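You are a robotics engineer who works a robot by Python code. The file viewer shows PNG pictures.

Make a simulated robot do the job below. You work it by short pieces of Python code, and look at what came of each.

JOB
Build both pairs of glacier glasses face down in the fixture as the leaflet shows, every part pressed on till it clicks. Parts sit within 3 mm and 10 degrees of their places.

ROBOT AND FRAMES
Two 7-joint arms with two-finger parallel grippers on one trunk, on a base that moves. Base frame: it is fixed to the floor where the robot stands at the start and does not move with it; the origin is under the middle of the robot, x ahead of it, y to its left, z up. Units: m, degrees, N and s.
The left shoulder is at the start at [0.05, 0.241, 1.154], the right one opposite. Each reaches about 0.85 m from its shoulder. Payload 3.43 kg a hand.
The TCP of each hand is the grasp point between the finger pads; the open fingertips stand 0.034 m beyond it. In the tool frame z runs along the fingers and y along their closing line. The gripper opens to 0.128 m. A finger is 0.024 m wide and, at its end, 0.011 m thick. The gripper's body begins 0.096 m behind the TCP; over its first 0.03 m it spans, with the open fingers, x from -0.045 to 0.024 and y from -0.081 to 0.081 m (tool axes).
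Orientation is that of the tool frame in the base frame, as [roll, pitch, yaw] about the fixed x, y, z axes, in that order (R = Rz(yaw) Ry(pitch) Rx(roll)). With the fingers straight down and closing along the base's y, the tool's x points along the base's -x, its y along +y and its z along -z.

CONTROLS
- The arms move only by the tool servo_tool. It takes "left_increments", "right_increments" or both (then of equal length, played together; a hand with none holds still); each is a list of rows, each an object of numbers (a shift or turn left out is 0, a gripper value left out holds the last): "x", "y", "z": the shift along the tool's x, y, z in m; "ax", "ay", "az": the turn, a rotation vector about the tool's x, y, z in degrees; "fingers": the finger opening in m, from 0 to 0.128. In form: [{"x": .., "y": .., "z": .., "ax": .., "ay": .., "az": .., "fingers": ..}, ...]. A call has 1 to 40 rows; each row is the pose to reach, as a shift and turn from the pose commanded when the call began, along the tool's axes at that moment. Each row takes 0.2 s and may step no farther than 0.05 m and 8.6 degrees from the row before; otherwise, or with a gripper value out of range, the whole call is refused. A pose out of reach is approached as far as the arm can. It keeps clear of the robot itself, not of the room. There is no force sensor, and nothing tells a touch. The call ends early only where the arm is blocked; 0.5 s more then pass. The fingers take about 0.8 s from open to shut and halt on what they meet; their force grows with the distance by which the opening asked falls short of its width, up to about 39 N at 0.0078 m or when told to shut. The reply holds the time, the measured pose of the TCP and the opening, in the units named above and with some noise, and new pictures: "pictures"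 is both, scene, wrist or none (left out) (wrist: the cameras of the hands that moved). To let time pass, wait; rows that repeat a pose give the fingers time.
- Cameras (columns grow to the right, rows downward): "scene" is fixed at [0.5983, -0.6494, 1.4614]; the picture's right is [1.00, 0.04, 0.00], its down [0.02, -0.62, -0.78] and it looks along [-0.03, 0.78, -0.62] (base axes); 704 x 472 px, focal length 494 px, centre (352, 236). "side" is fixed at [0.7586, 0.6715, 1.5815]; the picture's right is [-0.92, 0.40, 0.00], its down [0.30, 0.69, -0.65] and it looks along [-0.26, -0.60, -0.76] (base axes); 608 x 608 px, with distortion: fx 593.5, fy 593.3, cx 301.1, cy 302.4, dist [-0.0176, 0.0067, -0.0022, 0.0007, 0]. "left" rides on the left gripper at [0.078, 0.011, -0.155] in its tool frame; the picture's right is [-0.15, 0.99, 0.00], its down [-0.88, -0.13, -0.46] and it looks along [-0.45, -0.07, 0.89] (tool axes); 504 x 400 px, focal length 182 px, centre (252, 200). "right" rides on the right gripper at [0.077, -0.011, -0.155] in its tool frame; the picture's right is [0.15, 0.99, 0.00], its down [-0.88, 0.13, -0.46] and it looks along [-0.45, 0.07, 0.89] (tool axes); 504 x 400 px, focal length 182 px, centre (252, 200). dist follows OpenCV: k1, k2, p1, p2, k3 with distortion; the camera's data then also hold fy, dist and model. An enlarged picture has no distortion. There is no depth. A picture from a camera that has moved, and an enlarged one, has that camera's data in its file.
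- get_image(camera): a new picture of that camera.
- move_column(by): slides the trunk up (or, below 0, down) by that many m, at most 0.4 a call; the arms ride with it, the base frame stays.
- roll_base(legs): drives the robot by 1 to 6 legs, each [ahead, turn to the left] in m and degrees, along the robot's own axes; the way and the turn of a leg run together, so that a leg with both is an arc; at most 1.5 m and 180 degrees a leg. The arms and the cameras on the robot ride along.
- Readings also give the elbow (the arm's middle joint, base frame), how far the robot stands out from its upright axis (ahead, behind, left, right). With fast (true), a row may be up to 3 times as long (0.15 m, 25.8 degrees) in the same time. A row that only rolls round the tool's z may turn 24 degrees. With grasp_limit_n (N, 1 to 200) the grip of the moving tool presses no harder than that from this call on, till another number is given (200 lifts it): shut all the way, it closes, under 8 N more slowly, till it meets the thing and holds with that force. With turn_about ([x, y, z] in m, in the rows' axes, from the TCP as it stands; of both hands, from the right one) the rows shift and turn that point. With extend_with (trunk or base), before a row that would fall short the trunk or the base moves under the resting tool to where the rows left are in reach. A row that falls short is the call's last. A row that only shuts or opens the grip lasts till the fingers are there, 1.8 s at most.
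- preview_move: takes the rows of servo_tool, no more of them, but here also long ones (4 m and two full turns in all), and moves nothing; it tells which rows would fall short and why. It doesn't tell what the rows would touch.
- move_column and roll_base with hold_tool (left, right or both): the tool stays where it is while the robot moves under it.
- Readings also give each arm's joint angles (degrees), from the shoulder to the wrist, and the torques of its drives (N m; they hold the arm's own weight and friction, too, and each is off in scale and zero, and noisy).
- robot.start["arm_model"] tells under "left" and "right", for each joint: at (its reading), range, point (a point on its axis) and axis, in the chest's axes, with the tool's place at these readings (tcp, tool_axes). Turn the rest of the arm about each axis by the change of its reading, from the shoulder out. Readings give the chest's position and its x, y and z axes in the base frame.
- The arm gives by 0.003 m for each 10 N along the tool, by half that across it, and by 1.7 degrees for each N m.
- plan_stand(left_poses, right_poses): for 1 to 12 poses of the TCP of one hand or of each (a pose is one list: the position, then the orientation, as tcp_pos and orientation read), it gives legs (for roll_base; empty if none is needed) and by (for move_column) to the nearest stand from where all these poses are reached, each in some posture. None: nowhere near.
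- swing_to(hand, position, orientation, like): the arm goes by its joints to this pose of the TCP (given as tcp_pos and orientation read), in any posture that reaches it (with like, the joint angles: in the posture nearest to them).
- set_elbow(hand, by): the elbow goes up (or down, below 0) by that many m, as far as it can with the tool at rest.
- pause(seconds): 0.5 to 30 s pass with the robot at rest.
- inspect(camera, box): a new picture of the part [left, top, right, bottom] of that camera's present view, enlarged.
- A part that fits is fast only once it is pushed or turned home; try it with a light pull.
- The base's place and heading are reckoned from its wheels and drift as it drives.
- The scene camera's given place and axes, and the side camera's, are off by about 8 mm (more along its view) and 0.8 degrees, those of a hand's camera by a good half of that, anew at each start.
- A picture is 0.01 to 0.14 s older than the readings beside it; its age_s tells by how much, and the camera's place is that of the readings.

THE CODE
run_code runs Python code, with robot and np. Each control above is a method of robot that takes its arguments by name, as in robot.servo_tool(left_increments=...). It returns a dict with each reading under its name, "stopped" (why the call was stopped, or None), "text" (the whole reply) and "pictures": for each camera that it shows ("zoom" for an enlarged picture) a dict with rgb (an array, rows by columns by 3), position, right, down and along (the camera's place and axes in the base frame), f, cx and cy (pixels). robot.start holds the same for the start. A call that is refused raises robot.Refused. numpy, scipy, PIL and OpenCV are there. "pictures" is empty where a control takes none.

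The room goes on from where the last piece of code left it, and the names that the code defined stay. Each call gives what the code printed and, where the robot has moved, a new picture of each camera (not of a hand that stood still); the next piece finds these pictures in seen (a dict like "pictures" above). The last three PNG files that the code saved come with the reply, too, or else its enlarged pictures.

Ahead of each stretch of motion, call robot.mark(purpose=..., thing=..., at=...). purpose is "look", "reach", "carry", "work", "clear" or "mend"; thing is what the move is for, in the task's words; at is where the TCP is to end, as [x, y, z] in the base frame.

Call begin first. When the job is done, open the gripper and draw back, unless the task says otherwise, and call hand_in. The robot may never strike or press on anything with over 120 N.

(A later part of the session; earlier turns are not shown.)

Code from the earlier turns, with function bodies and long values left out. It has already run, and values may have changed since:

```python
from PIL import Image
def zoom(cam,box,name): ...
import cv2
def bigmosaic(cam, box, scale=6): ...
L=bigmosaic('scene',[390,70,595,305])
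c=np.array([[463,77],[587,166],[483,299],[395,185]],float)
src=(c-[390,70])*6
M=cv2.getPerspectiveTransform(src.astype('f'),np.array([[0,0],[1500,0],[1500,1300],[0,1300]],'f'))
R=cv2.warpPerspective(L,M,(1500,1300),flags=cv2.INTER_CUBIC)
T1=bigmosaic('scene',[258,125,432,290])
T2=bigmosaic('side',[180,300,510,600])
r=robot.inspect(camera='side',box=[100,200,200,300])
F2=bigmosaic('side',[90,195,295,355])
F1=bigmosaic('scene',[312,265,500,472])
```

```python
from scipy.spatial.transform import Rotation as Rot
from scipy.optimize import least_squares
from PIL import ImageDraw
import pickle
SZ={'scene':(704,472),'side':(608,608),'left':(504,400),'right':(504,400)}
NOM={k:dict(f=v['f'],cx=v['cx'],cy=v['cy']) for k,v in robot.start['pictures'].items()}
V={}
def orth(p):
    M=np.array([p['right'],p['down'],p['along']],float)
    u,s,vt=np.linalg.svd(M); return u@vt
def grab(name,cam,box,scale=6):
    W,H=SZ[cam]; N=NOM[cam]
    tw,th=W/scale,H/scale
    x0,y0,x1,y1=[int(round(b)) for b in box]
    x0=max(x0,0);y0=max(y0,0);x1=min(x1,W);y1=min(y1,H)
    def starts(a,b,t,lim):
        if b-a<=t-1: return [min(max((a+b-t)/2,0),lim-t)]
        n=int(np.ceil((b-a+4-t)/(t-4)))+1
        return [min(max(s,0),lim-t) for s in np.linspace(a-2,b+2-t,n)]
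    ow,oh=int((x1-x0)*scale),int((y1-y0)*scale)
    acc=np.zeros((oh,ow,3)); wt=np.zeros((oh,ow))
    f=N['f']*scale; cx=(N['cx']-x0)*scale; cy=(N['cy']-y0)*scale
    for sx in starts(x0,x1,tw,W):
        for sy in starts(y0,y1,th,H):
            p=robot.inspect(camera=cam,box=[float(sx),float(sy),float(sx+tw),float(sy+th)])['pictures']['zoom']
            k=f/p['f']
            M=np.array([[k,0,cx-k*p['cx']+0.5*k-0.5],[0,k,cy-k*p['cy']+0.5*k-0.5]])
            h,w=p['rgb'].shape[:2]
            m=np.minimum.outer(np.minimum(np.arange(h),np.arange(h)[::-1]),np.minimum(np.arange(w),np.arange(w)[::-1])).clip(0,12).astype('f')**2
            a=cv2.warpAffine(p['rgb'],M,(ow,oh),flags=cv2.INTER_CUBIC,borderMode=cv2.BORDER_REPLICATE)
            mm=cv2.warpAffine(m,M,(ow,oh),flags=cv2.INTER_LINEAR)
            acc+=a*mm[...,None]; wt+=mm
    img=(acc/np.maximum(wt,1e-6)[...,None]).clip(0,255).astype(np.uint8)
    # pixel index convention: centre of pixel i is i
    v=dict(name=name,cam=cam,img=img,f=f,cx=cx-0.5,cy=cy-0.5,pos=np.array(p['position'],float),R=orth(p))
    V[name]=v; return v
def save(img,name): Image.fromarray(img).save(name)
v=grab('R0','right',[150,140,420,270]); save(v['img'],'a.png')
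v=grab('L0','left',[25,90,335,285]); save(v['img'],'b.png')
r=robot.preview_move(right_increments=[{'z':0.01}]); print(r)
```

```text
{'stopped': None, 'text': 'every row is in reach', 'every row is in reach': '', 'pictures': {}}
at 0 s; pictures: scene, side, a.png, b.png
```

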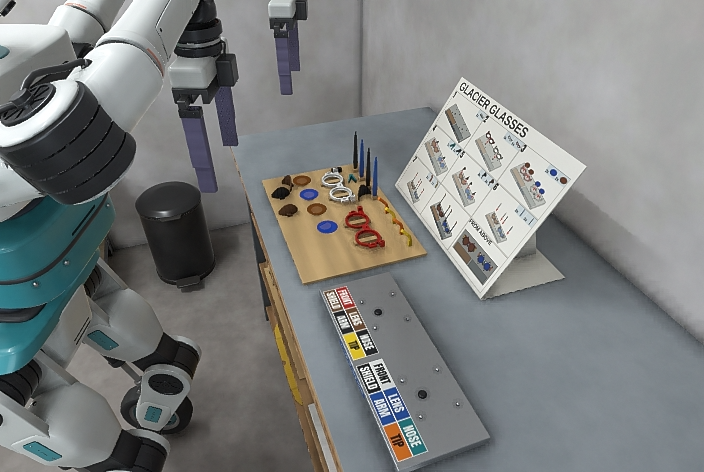

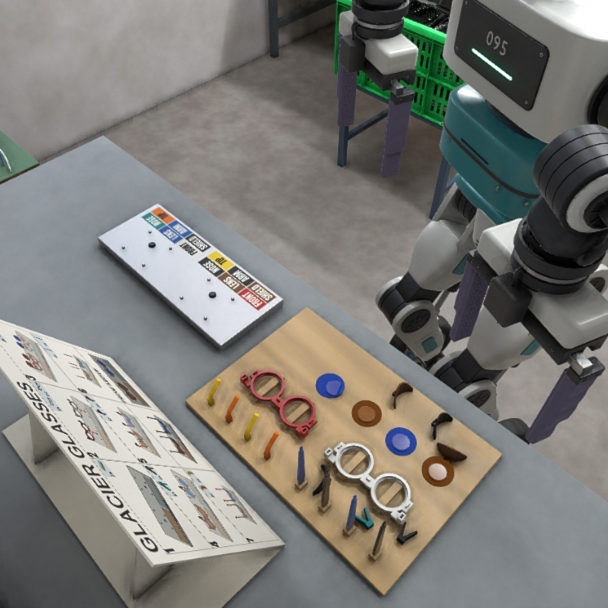

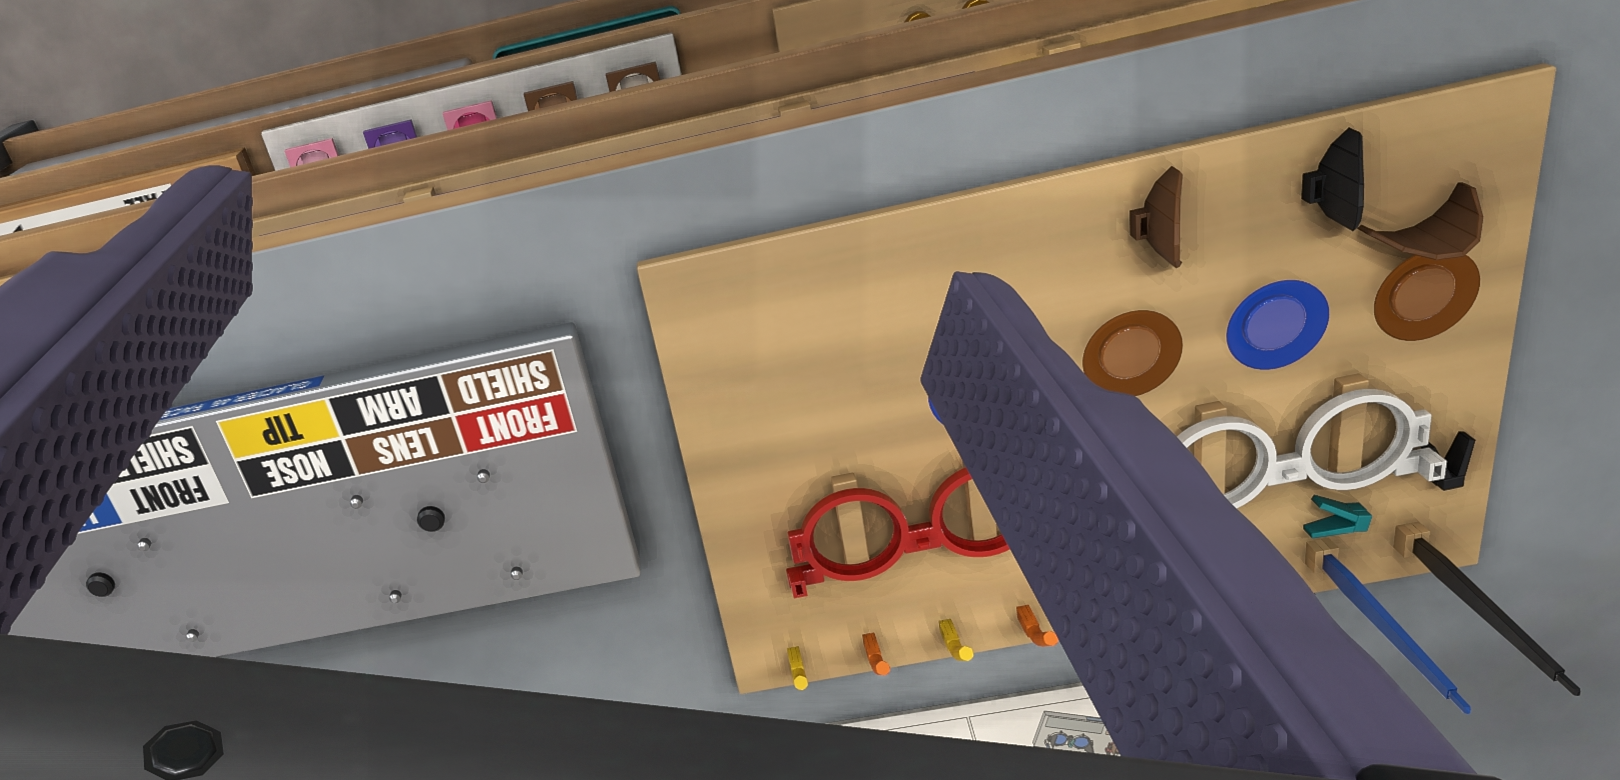

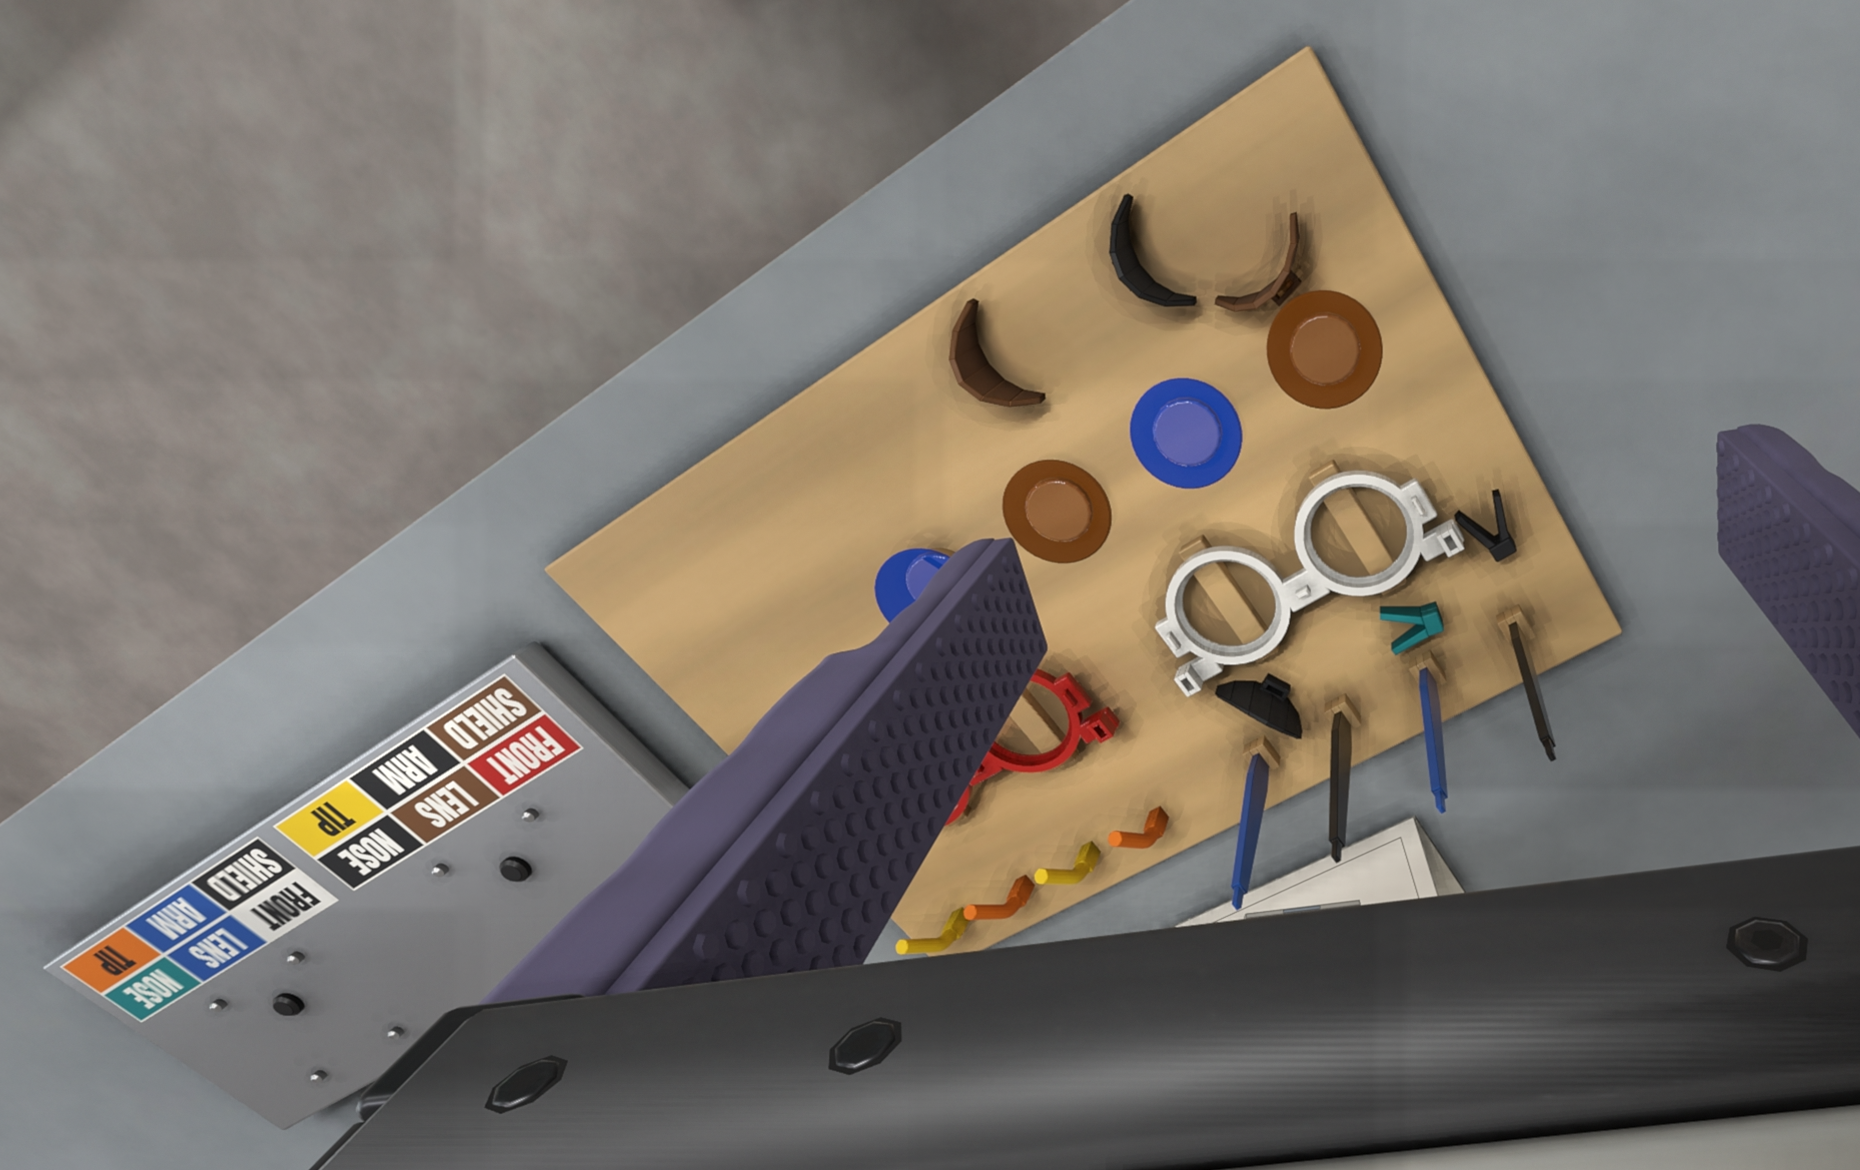

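```python
grab('S0','scene',[0,0,704,472]); grab('D0','side',[0,0,608,608])
def crop(v,box,k=1,grid=None,marks=None):
    x0,y0,x1,y1=[int(b) for b in box]
    img=V[v]['img'] if isinstance(v,str) else v['img']
    M=np.array([[k,0,-x0*k+(k-1)/2],[0,k,-y0*k+(k-1)/2]],float)
    return cv2.warpAffine(img,M,(int((x1-x0)*k),int((y1-y0)*k)),flags=cv2.INTER_CUBIC)
def hcat(ims):
    h=max(i.shape[0] for i in ims)
    return np.hstack([np.pad(i,((0,h-i.shape[0]),(0,4),(0,0))) for i in ims])
def vcat(ims):
    w=max(i.shape[1] for i in ims)
    return np.vstack([np.pad(i,((0,4),(0,w-i.shape[1]),(0,0))) for i in ims])
save(hcat([crop('S0',[1000,400,1500,1200]),crop('S0',[1600,0,1900,800]),crop('D0',[1980,300,2500,1100])]),'a.png')
```

```text
at 0 s; pictures: a.png
```

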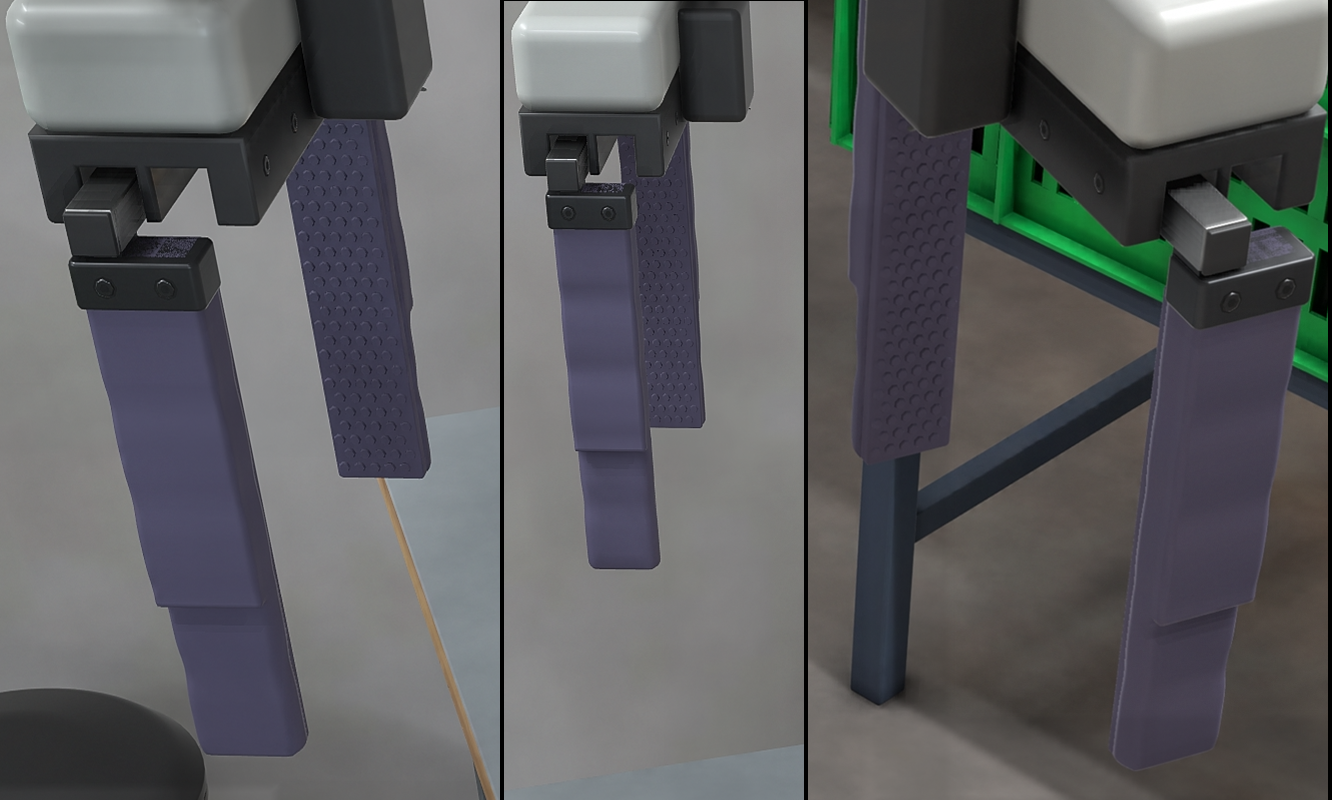

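```python
def Rrpy(o): return Rot.from_euler('xyz',o,degrees=True).as_matrix()
CORR={k:np.zeros(6) for k in SZ}   # dpos (camera axes), drot (camera axes)
def campose(v,corr=None):
    if isinstance(v,str): v=V[v]
    if corr is None and 'fit' in v: return v['fit']
    c=CORR[v['cam']] if corr is None else corr
    R=Rot.from_rotvec(c[3:]).as_matrix()@v['R']
    return v['pos']+v['R'].T@c[:3],R
def proj(v,P,corr=None,pose=None):
    if isinstance(v,str): v=V[v]
    p,R=pose if pose is not None else campose(v,corr)
    q=(np.asarray(P,float)-p)@R.T
    return np.stack([v['f']*q[...,0]/q[...,2]+v['cx'],v['f']*q[...,1]/q[...,2]+v['cy']],-1)
def ray(v,uv):
    if isinstance(v,str): v=V[v]
    p,R=campose(v); uv=np.asarray(uv,float)
    d=np.stack([(uv[...,0]-v['cx'])/v['f'],(uv[...,1]-v['cy'])/v['f'],np.ones(uv.shape[:-1])],-1)@R
    return p,d/np.linalg.norm(d,axis=-1,keepdims=True)
def onz(v,uv,z):
    p,d=ray(v,uv); return p+d*((z-p[2])/d[...,2])[...,None]
def tri(obs):
    A=np.zeros((3,3));b=np.zeros(3)
    for v,uv in obs.items():
        p,d=ray(v,uv); M=np.eye(3)-np.outer(d,d); A+=M;b+=M@p
    return np.linalg.solve(A,b)
OFF={'t1':('S0',258*6,125*6),'t2':('D0',180*6,300*6),'f1':('S0',312*6,265*6),'f2':('D0',90*6,195*6),'R0':('R0',0,0),'L0':('L0',0,0)}
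def O(**k): return {OFF[a][0]:np.array(b,float)+OFF[a][1:] for a,b in k.items()}
PTS=dict(
TA=O(t1=(272,950),t2=(760,43),R0=(639,267),L0=(545,569)),
TB=O(t1=(24,332),t2=(1937,931),R0=(1555,66),L0=(1309,46)),
TC=O(t2=(1224,1785),R0=(1477,562),L0=(1621,631)),
TD=O(t1=(1014,770),t2=(33,606),R0=(740,693)),
Y1=O(t1=(864,635),t2=(232,481),R0=(800,683),L0=(902,947)),
O1=O(t1=(816,566),t2=(342,583),R0=(882,668),L0=(970,912)),
Y2=O(t1=(769,502),t2=(459,689),R0=(966,653),L0=(1041,876)),
O2=O(t1=(726,440),t2=(580,800),R0=(1050,638),L0=(1115,838)),
B1=O(t1=(708,193),t2=(727,885),L0=(1238,905)),
K1=O(t1=(665,139),t2=(883,1029),L0=(1337,857)),
B2=O(t1=(624,88),t2=(1050,1181),R0=(1467,710),L0=(1441,808)),
K2=O(t1=(586,40),t2=(1228,1341),R0=(1576,691),L0=(1551,756)),
LB1=O(t1=(416,611),t2=(900,514)),
LN1=O(t1=(353,505),t2=(1120,682),R0=(1133,352),L0=(1057,511)),
LB2=O(t1=(306,415),t2=(1327,851),R0=(1278,324),L0=(1186,433)),
LN2=O(t1=(263,333),t2=(1549,1032),R0=(1427,295),L0=(1325,349)),
A1=O(f1=(195,267),f2=(938,555),R0=(456,417),L0=(467,766)),
A2=O(f1=(258,402),f2=(814,458),R0=(343,438),L0=(385,810)),
A3=O(f1=(421,752),f2=(565,260),L0=(227,914)),
A4=O(f1=(510,941),f2=(458,178),L0=(163,954)),
KA=O(f1=(397,276),f2=(735,592),R0=(431,519)),
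KB=O(f1=(663,768),f2=(371,292),R0=(100,585)),
)
st=robot.start
H0={h:(np.array(st['chest position'])+np.array(st['arm_model'][h]['tcp']),Rrpy(st[h+'_orientation'])) for h in('left','right')}
FING=[('right','S0',(0.012,0.064),(1340,877)),('right','S0',(-0.012,0.064),(1424,877)),('left','S0',(-0.012,0.064),(1797,427)),
('right','D0',(-0.012,-0.064),(2038,764)),('right','D0',(0.012,-0.064),(2120,744)),
('right','R0',(0.012,-0.064),(251,172)),('right','R0',(-0.012,-0.064),(252,293)),('right','R0',(0.012,0.064),(955,272)),('right','R0',(-0.012,0.064),(921,380)),
('left','L0',(0.012,-0.064),(1012,540)),('left','L0',(-0.012,-0.064),(1047,650)),('left','L0',(0.012,0.064),(1718,434)),('left','L0',(-0.012,0.064),(1719,551))]
names=list(PTS); cams=['scene','side','right','left']
def res(x,verbose=False):
    C={c:x[6*i:6*i+6] for i,c in enumerate(cams)}
    P=dict(zip(names,x[24:].reshape(-1,3))); out=[]
    for n in names:
        for v,uv in PTS[n].items():
            e=proj(v,P[n],C[V[v]['cam']])-uv; out+=list(e/1.5)
            if verbose and np.abs(e).max()>2.5: print(n,v,e)
    for h,v,xy,uv in FING:
        e=proj(v,H0[h][0]+H0[h][1]@np.array([*xy,0.034]),C[V[v]['cam']])-uv; out+=list(e/4)
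        if verbose: print(h,v,xy,e)
    for c in cams:
        s=1 if c in('scene','side') else 0.55
        out+=list(C[c][:3]/np.array([.005,.005,.01])/s)+list(C[c][3:]/np.radians(.6)/s)
    for g in(['TA','TB','TC','TD'],['Y1','Y2','O1','O2'],['B1','B2','K1','K2'],['A1','A2','A3','A4']):
        z=np.array([P[n][2] for n in g]); out+=list((z-z.mean())/0.0003)
    return np.array(out)
x0=np.r_[np.zeros(24),np.concatenate([tri(PTS[n]) for n in names])]
s=least_squares(res,x0,x_scale=0.001,loss='soft_l1'); res(s.x,True)
for i,c in enumerate(cams): CORR[c]=s.x[6*i:6*i+6].copy(); print(c,CORR[c][:3]*1000,np.degrees(CORR[c][3:]))
P3=dict(zip(names,s.x[24:].reshape(-1,3)))
for n in names: print(n,P3[n])
d=P3['TB']-P3['TA']; print(np.linalg.norm(d),np.degrees(np.arctan2(d[1],d[0])),np.linalg.norm(P3['TD']-P3['TA']))
d=P3['A1']-P3['A4']; print(np.linalg.norm(d),np.degrees(np.arctan2(d[1],d[0])),np.linalg.norm(P3['KA']-P3['KB']))
```

```text
A2 L0 [1.2345 2.7869]
right S0 (0.012, 0.064) [-1.9971 -1.2713]
right S0 (-0.012, 0.064) [0.1997 0.1765]
left S0 (-0.012, 0.064) [-0.1619 -2.2376]
right D0 (-0.012, -0.064) [ 0.6579 -2.0597]
right D0 (0.012, -0.064) [ 2.1465 -3.1034]
right R0 (0.012, -0.064) [ 3.2171 -0.6261]
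right R0 (-0.012, -0.064) [2.1862 1.1715]
right R0 (0.012, 0.064) [-2.5324 -2.8123]
right R0 (-0.012, 0.064) [-3.8664  1.9144]
left L0 (0.012, -0.064) [ 3.9185 -2.4308]
left L0 (-0.012, -0.064) [5.6061 2.0086]
left L0 (0.012, 0.064) [-2.3263 -1.994 ]
left L0 (-0.012, 0.064) [-1.9128  6.4332]
scene [-1.7092 -8.5523 12.4754] [ 0.0707 -0.3602 -0.2066]
side [ 0.3234  0.9332 -3.5073] [ 0.0686 -0.0739 -0.1556]
right [ 0.7386 -2.068   0.751 ] [ 0.0921 -0.134   0.0533]
left [1.4801 3.6139 0.7097] [ 0.0201  0.4794 -0.3552]
TA [0.4802 0.0602 0.7856]
TB [0.334  0.4313 0.7856]
TC [0.5843 0.5299 0.7855]
TD [0.73   0.1585 0.7855]
Y1 [0.6757 0.1738 0.8322]
O1 [0.6604 0.2128 0.8322]
Y2 [0.6447 0.2519 0.8322]
O2 [0.6293 0.2909 0.8323]
B1 [0.6206 0.3565 0.9007]
K1 [0.6042 0.3983 0.9006]
B2 [0.5877 0.4402 0.9007]
K2 [0.571  0.4819 0.9006]
LB1 [0.5157 0.2293 0.7959]
LN1 [0.4863 0.2962 0.7955]
LB2 [0.4621 0.3577 0.7957]
LN2 [0.4379 0.4191 0.7956]
A1 [ 0.5644 -0.0164  0.7969]
A2 [ 0.5846 -0.0694  0.797 ]
A3 [ 0.6296 -0.1846  0.7971]
A4 [ 0.6505 -0.2368  0.7968]
KA [ 0.6248 -0.023   0.8012]
KB [ 0.6909 -0.1902  0.8013]
0.39891816778593514 111.50492386788353 0.26844654487385516
0.2366939251153814 111.33311804112122 0.1797833280905642
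at 0 s; pictures: none, as the robot has not moved
```

```python
YAW=21.5
RW=Rot.from_euler('z',YAW,degrees=True).as_matrix()
def w2b(p): return np.asarray(p,float)@RW.T
def b2w(p): return np.asarray(p,float)@RW
def plan(v,c,z,size=(0.07,0.16),res=0.00015,grid=0.01,gain=1.0):
    # plan view in work axes: picture right = -v (as robot sees), picture up = +u
    if isinstance(v,str): v=V[v]
    nu,nv=int(size[0]/res),int(size[1]/res)
    u=c[0]+(nu/2-np.arange(nu))*res; w=c[1]+(nv/2-np.arange(nv))*res
    U,Wv=np.meshgrid(u,w,indexing='ij')
    uv=proj(v,w2b(np.stack([U,Wv,np.full_like(U,z)],-1))).astype('f')
    im=cv2.remap(v['img'],uv[...,0],uv[...,1],cv2.INTER_CUBIC)
    if gain!=1: im=(255*(im/255.)**(1/gain)).astype(np.uint8)
    if grid:
        for g in np.arange(np.ceil(u[-1]/grid),u[0]/grid)*grid:
            i=int(round((u[0]-g)/res)); im[i:i+1,::4]=(0,255,0); cv2.putText(im,'%d'%round(g*1000),(2,i-2),0,0.4,(0,0,0),1)
        for g in np.arange(np.ceil(w[-1]/grid),w[0]/grid)*grid:
            j=int(round((w[0]-g)/res)); im[::4,j:j+1]=(0,255,0); cv2.putText(im,'%d'%round(g*1000),(j+2,12),0,0.4,(0,0,0),1)
    return im
for n in names: print(n,b2w(P3[n])*1000)
for n,o in dict(sockW1=O(t1=(569,425),t2=(890,908),L0=(1186,683)),sockW2=O(t1=(464,262),t2=(1333,1302),L0=(1449,540),R0=(1438,469)),
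  sockR1=O(t1=(745,697),t2=(384,459),R0=(800,588)),sockR2=O(t1=(612,492),t2=(746,777),L0=(1100,728)),
  ringW1=O(t1=(496,410),t2=(1047,967),L0=(1227,604)),ringW2=O(t1=(446,326),t2=(1266,1159),L0=(1359,534)),
  ringR1=O(t1=(659,672),t2=(525,511),R0=(853,538)),ringR2=O(t1=(595,567),t2=(706,670))).items():
    p=tri(o); print(n,b2w(p)*1000,[np.round(proj(v,p)-o[v],1) for v in o])
```

```text
TA [ 468.8479 -120.0094  785.5504]
TB [468.8136 278.9087 785.5671]
TC [737.9021 278.9149 785.5383]
TD [ 737.2944 -120.063   785.541 ]
Y1 [692.363  -85.9664 832.1925]
O1 [692.4489 -44.0492 832.1997]
Y2 [692.1718  -1.9577 832.2041]
O2 [692.1511  39.9879 832.2549]
B1 [708.0515 104.2377 900.7078]
K1 [708.1672 149.1548 900.6398]
B2 [708.1351 194.1599 900.6581]
K2 [707.9087 239.1323 900.6415]
LB1 [563.8356  24.3434 795.9468]
LN1 [561.0193  97.3393 795.5273]
LB2 [561.0642 163.4136 795.6557]
LN2 [561.0883 229.4688 795.6371]
A1 [ 519.1118 -222.0693  796.9362]
A2 [ 518.5151 -278.798   796.9611]
A3 [ 518.1406 -402.5506  797.0893]
A4 [ 518.4224 -458.7622  796.8461]
KA [ 572.8973 -250.3686  801.1615]
KB [ 573.0881 -430.1518  801.3029]
sockW1 [651.8126 102.7336 808.6589] [array([-0.1,  0.3]), array([0.7, 0.2]), array([-0.1,  0.5])]
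sockW2 [651.6418 235.2939 808.2914] [array([-0.9,  0.1]), array([ 0.3, -0.1]), array([0.7, 0.4]), array([-0.8,  0.3])]
sockR1 [652.1994 -76.6684 808.4351] [array([-0.7, -0.1]), array([0.1, 0.8]), array([-0.4,  0.4])]
sockR2 [651.5719  54.9103 808.2516] [array([-1.2,  0.4]), array([1.2, 3.1]), array([-1.3,  1.6])]
ringW1 [632.6118 136.2387 798.7773] [array([-0.4,  0.8]), array([ 1.4, -0.5]), array([0.5, 1.1])]
ringW2 [633.1618 202.6347 799.4103] [array([-0.1,  0.1]), array([ 0.1, -0.3]), array([0.2, 0.2])]
ringR1 [633.4281 -44.2516 799.8128] [array([0.9, 0.8]), array([-1.1, -1.8]), array([ 1.4, -0.6])]
ringR2 [633.5618  22.8494 799.7521] [array([0.3, 0.1]), array([ 0.4, -0.2])]
at 0 s; pictures: none, as the robot has not moved
```

```python
save(vcat([plan('D0',(0.637,0.169),0.7996,res=0.00011,size=(0.075,0.16)),plan('S0',(0.637,0.169),0.7996,res=0.00011,size=(0.075,0.16))]),'a.png')
def cropP(v,Pw,half=0.02,n=500,gain=1.0):
    vv=V[v] if isinstance(v,str) else v
    P=w2b(Pw); c=proj(vv,P); p,R=campose(vv); hp=half*vv['f']/((P-p)@R[2])
    k=n/(2*hp)
    M=np.array([[k,0,n/2-c[0]*k],[0,k,n/2-c[1]*k]])
    im=cv2.warpAffine(vv['img'],M,(n,n),flags=cv2.INTER_CUBIC)
    if gain!=1: im=(255*(im/255.)**(1/gain)).astype(np.uint8)
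    return im,M
save(vcat([hcat([cropP(v,(0.64,0.108,0.80),0.025)[0] for v in('S0','D0','L0')]),hcat([cropP(v,(0.64,0.169,0.80),0.025)[0] for v in('S0','D0','L0')])]),'b.png')
```

```text
at 0 s; pictures: a.png, b.png
```

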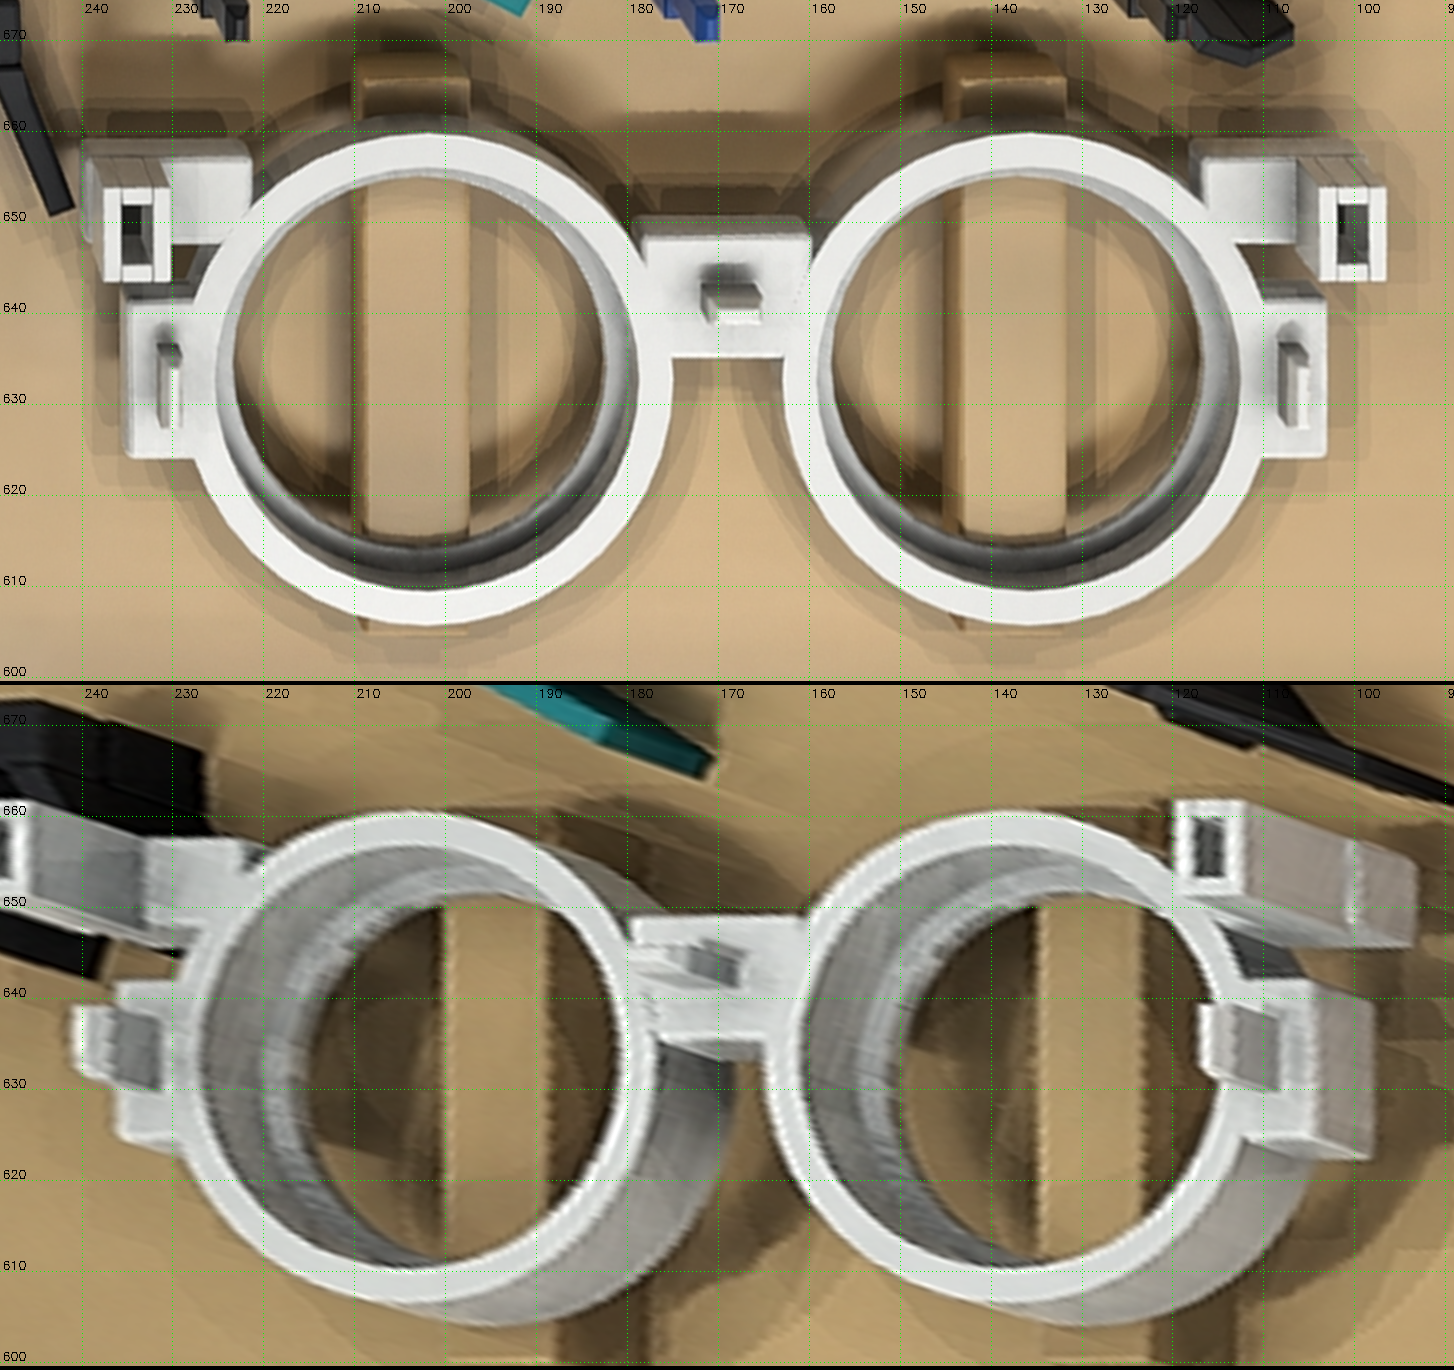

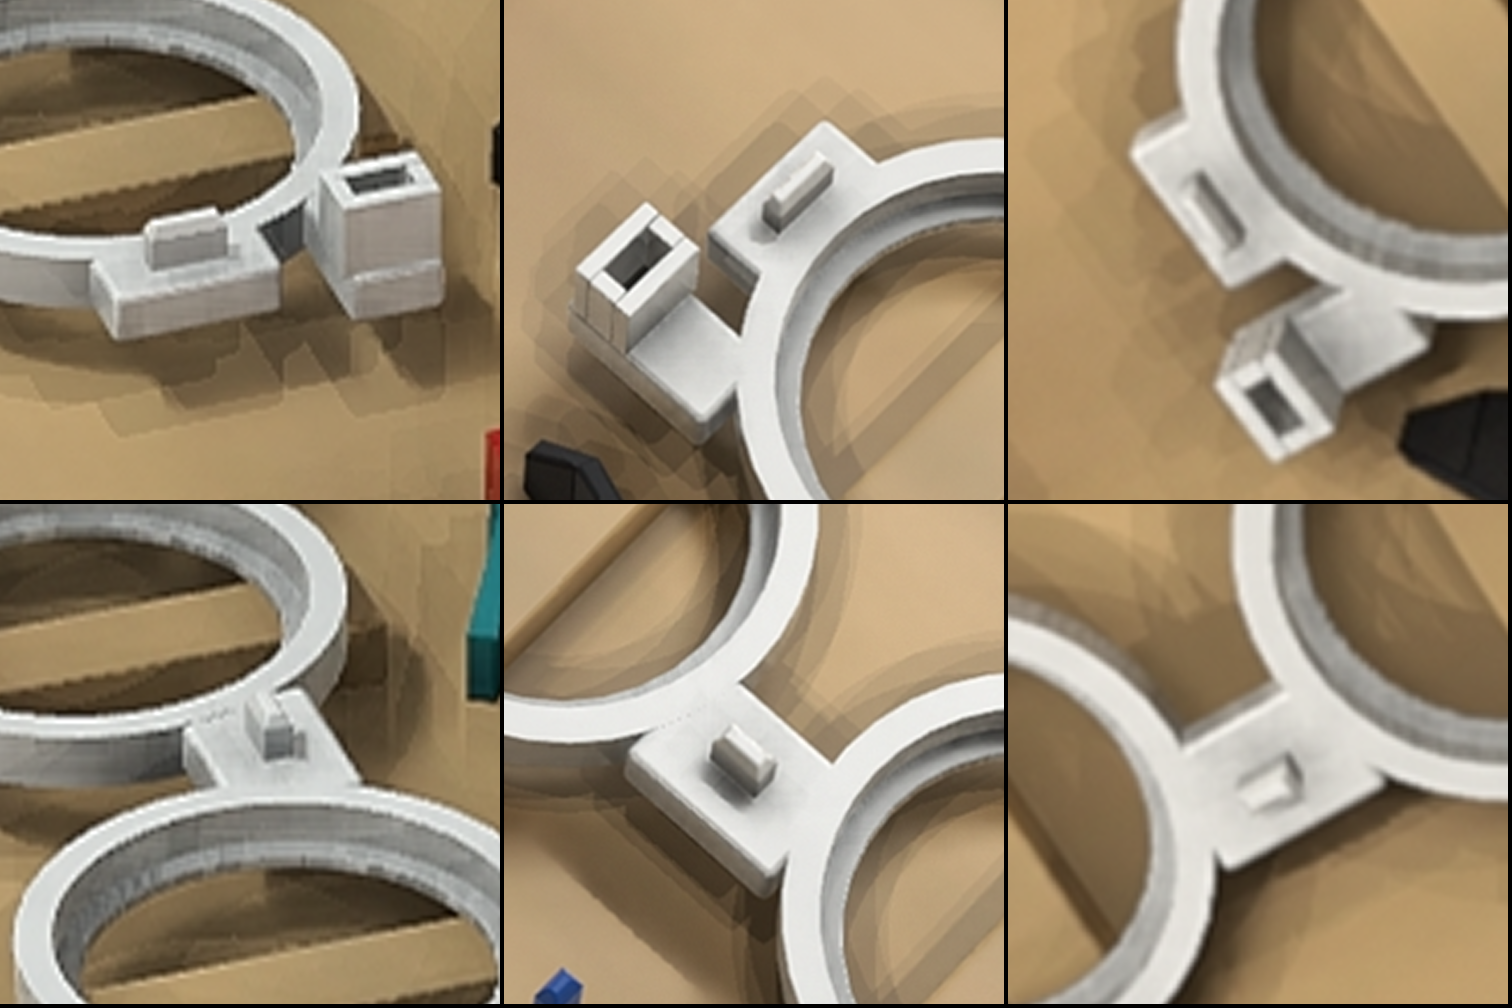

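```python
from scipy.ndimage import map_coordinates, gaussian_filter1d
def circ(c,r,n=48,a0=0,a1=360):
    a=np.radians(np.linspace(a0,a1,n,endpoint=(a1-a0<360)))
    P=np.array(c,float)+r*np.stack([np.cos(a),np.sin(a),0*a],1); T=np.stack([-np.sin(a),np.cos(a),0*a],1)
    return np.hstack([P,T])
def seg(a,b,n=6,m=0.15):
    a=np.array(a,float);b=np.array(b,float);t=np.linspace(m,1-m,n)[:,None]
    d=(b-a)/np.linalg.norm(b-a); return np.hstack([a+t*(b-a),np.tile(d,(n,1))])
def rect(c,da,db,n=5):
    c=np.array(c,float); K=[c+[sa*da/2,sb*db/2,0] for sa,sb in((1,1),(1,-1),(-1,-1),(-1,1))]
    return np.vstack([seg(K[i],K[(i+1)%4],n) for i in range(4)])
def place(E,p,yaw=0,Rm=None):
    Rz=Rot.from_euler('z',yaw,degrees=True).as_matrix() if Rm is None else Rm
    return np.hstack([E[:,:3]@Rz.T+p,E[:,3:]@Rz.T])
def mm2b(E): return np.hstack([w2b(E[:,:3]/1000),w2b(E[:,3:])])
def findedges(v,Eb,rng,pose=None,thr=4):
    vv=V[v] if isinstance(v,str) else v
    uv=proj(vv,Eb[:,:3],pose=pose); t=proj(vv,Eb[:,:3]+1e-4*Eb[:,3:],pose=pose)-uv; t/=np.linalg.norm(t,axis=1,keepdims=True)+1e-12
    n=np.stack([-t[:,1],t[:,0]],1); s=np.arange(-rng-3,rng+3.01,0.25)
    img=vv['img']; prof=0
    for o in(-1.5,0,1.5):
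        Q=(uv[:,None]+n[:,None]*s[None,:,None]+o*t[:,None]).astype('f')
        prof=prof+cv2.remap(img,Q[...,0],Q[...,1],cv2.INTER_CUBIC).astype(float)/3
    g=np.linalg.norm(gaussian_filter1d(prof,3.5,axis=1,order=1),axis=2)*4
    w=np.exp(-0.5*(s/(rng*1.0))**2)*(np.abs(s)<=rng)
    pk=(g>=np.roll(g,1,1))&(g>np.roll(g,-1,1))
    k=np.argmax(g*w*pk,1); gi=g[np.arange(len(k)),k]
    ok=(gi>thr)&(np.abs(s[k])<rng)&(uv[:,0]>5)&(uv[:,1]>5)&(uv[:,0]<img.shape[1]-5)&(uv[:,1]<img.shape[0]-5)
    return uv+n*s[k][:,None],n,ok
def fitmodel(model,p0,free,views,rngs=(6,3,2),prior=None,verbose=True):
    p=dict(p0)
    for rng in rngs:
        obs={v:findedges(v,mm2b(model(p,v)),rng) for v in views}
        def rs(x):
            q=dict(p); q.update(zip(free,x)); out=[]
            for v in views:
                uv,n,ok=obs[v]; out.append((((proj(v,mm2b(model(q,v))[:,:3])-uv)*n).sum(1))[ok])
            out.append(np.array([(q[k]-p0[k])/(prior or {}).get(k,20) for k in free]))
            return np.concatenate(out)
        s=least_squares(rs,[p[k] for k in free],loss='cauchy',f_scale=0.6); p.update(zip(free,s.x))
    if verbose: print({k:round(float(p[k]),2) for k in free},'n',len(s.fun),'med',round(float(np.median(np.abs(s.fun))),2))
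    return p
def overlay(v,E,c=None,half=0.02,n=500,gain=1.0,col=(0,255,0)):
    c=E[:,:3].mean(0) if c is None else np.array(c,float)
    im,M=cropP(v,c/1000,half,n,gain)
    uv=proj(v,mm2b(E)[:,:3])@M[:,:2].T+M[:,2]
    for q in uv: cv2.circle(im,(int(round(q[0]*16)),int(round(q[1]*16))),18,col,-1,cv2.LINE_AA,4)
    return im
def front_local(p):
    E=[]
    for s in(1,-1):
        E.append(circ((0,s*p['b'],0),p['Ri']))
        E+= [circ((0,s*p['b'],0),p['Ro'],16,-35,35),circ((0,s*p['b'],0),p['Ro'],24,120,240)]
        E+= [rect((p['sa'],s*p['sb'],p['sz']),p['so_a'],p['so_b']),rect((p['sa'],s*p['sb'],p['sz']),p['si_a'],p['si_b'],4)]
    return np.vstack(E)
def front(p,v=None): return place(front_local(p),(p['u'],p['v'],p['z']),p['yaw'])
FP=dict(u=633,v=169.3,z=798.6,yaw=0,b=33,Ri=22.9,Ro=27,sa=18.7,sb=66.3,sz=9.9,so_a=10.2,so_b=7.2,si_a=6.6,si_b=3.6)
FW=fitmodel(front,FP,list(FP),['S0','D0','L0'],rngs=(3,2,2))
FR=fitmodel(front,dict(FW,v=-10.8),['u','v','z','yaw'],['S0','D0'],rngs=(4,2,2))
def lens(p,v=None): return circ((p['u'],p['v'],p['z']),p['r'],72)
LENS={}
for n in('LB1','LN1','LB2','LN2'):
    c=b2w(P3[n])*1000
    LENS[n]=fitmodel(lens,dict(u=c[0],v=c[1],z=c[2],r=22.8),['u','v','z','r'],['S0','D0']+([] if n=='LB1' else['L0','R0']))
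save(vcat([hcat([overlay(v,front(FW),(640,120,800),0.035) for v in('S0','D0','L0')]),hcat([overlay(v,lens(LENS[n]),None,0.03) for v,n in(('S0','LB1'),('D0','LB1'),('S0','LN1'))])]),'a.png')
```

```text
{'u': 633.26, 'v': 169.17, 'z': 800.73, 'yaw': 0.02, 'b': 33.03, 'Ri': 23.24, 'Ro': 27.02, 'sa': 18.95, 'sb': 66.06, 'sz': 7.95, 'so_a': 10.26, 'so_b': 7.27, 'si_a': 6.51, 'si_b': 3.48} n 750 med 0.25
{'u': 633.31, 'v': -10.82, 'z': 800.82, 'yaw': 0.0} n 495 med 0.26
{'u': 563.74, 'v': 24.22, 'z': 796.07, 'r': 23.08} n 148 med 0.26
{'u': 561.21, 'v': 97.13, 'z': 795.96, 'r': 23.01} n 278 med 0.26
{'u': 561.19, 'v': 163.16, 'z': 795.96, 'r': 22.99} n 292 med 0.37
{'u': 561.19, 'v': 229.27, 'z': 795.98, 'r': 23.01} n 285 med 0.48
at 0 s; pictures: a.png
```

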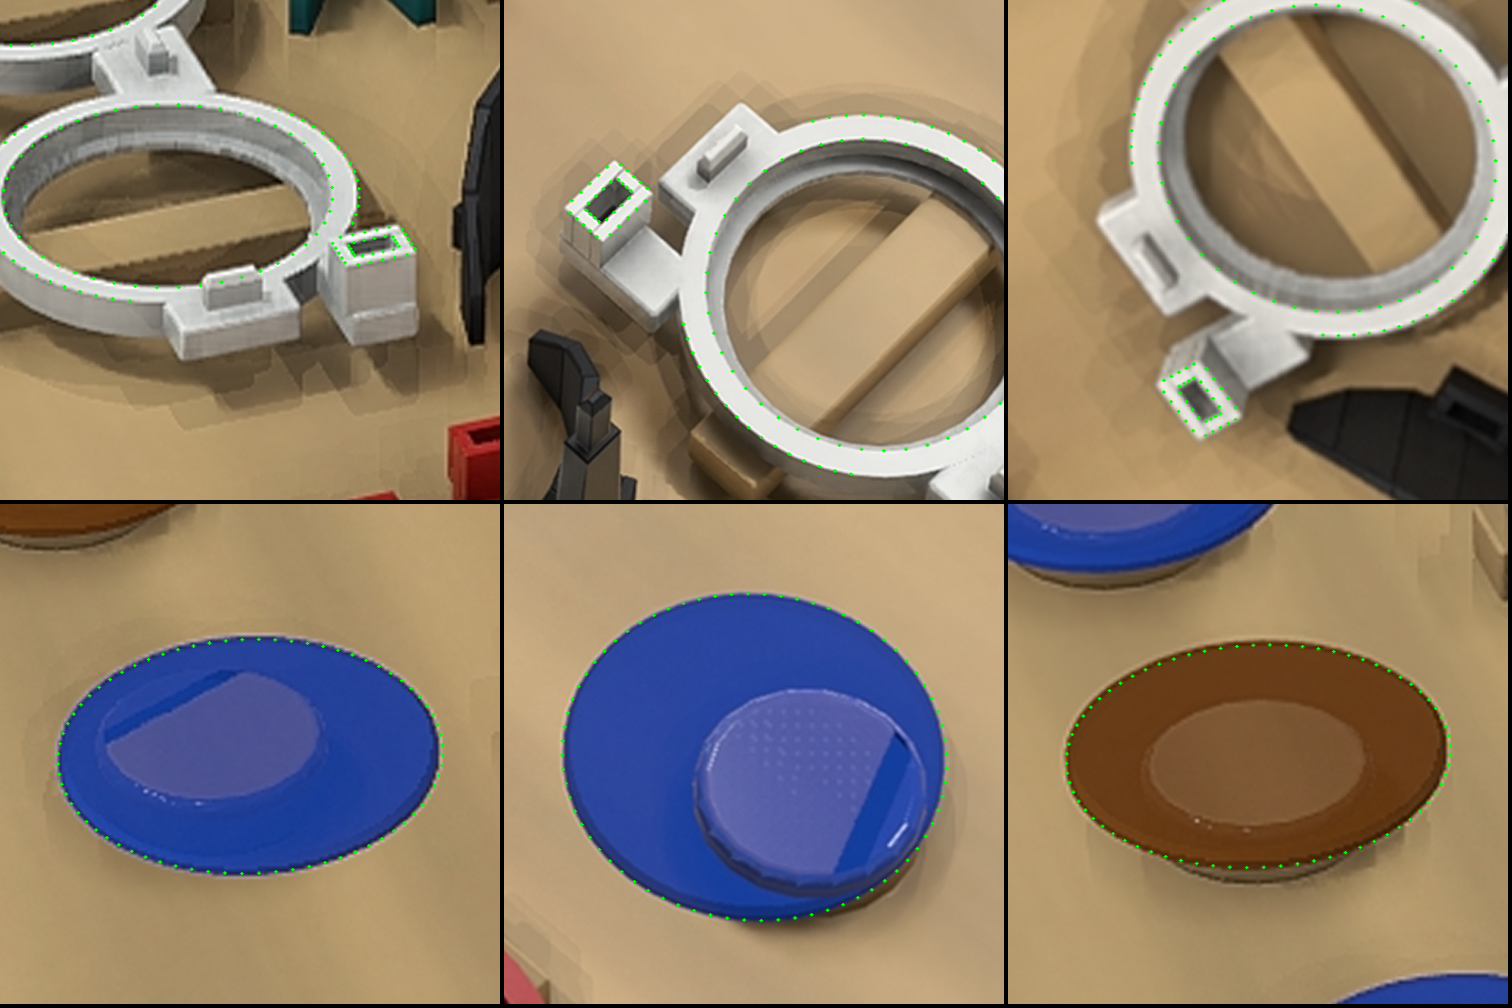

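```python
grab('R0f','right',[0,0,504,260],3); grab('L0f','left',[0,0,504,260],3)
save(vcat([V['R0f']['img'],V['L0f']['img']]),'a.png')
save(hcat([cv2.resize(V['S0']['img'][1200:2832,0:2400],None,fx=0.4,fy=0.4,interpolation=cv2.INTER_AREA),cv2.resize(V['D0']['img'][800:2700,2000:3648],None,fx=0.4,fy=0.4,interpolation=cv2.INTER_AREA)]),'b.png')
```

```text
at 0 s; pictures: a.png, b.png
```

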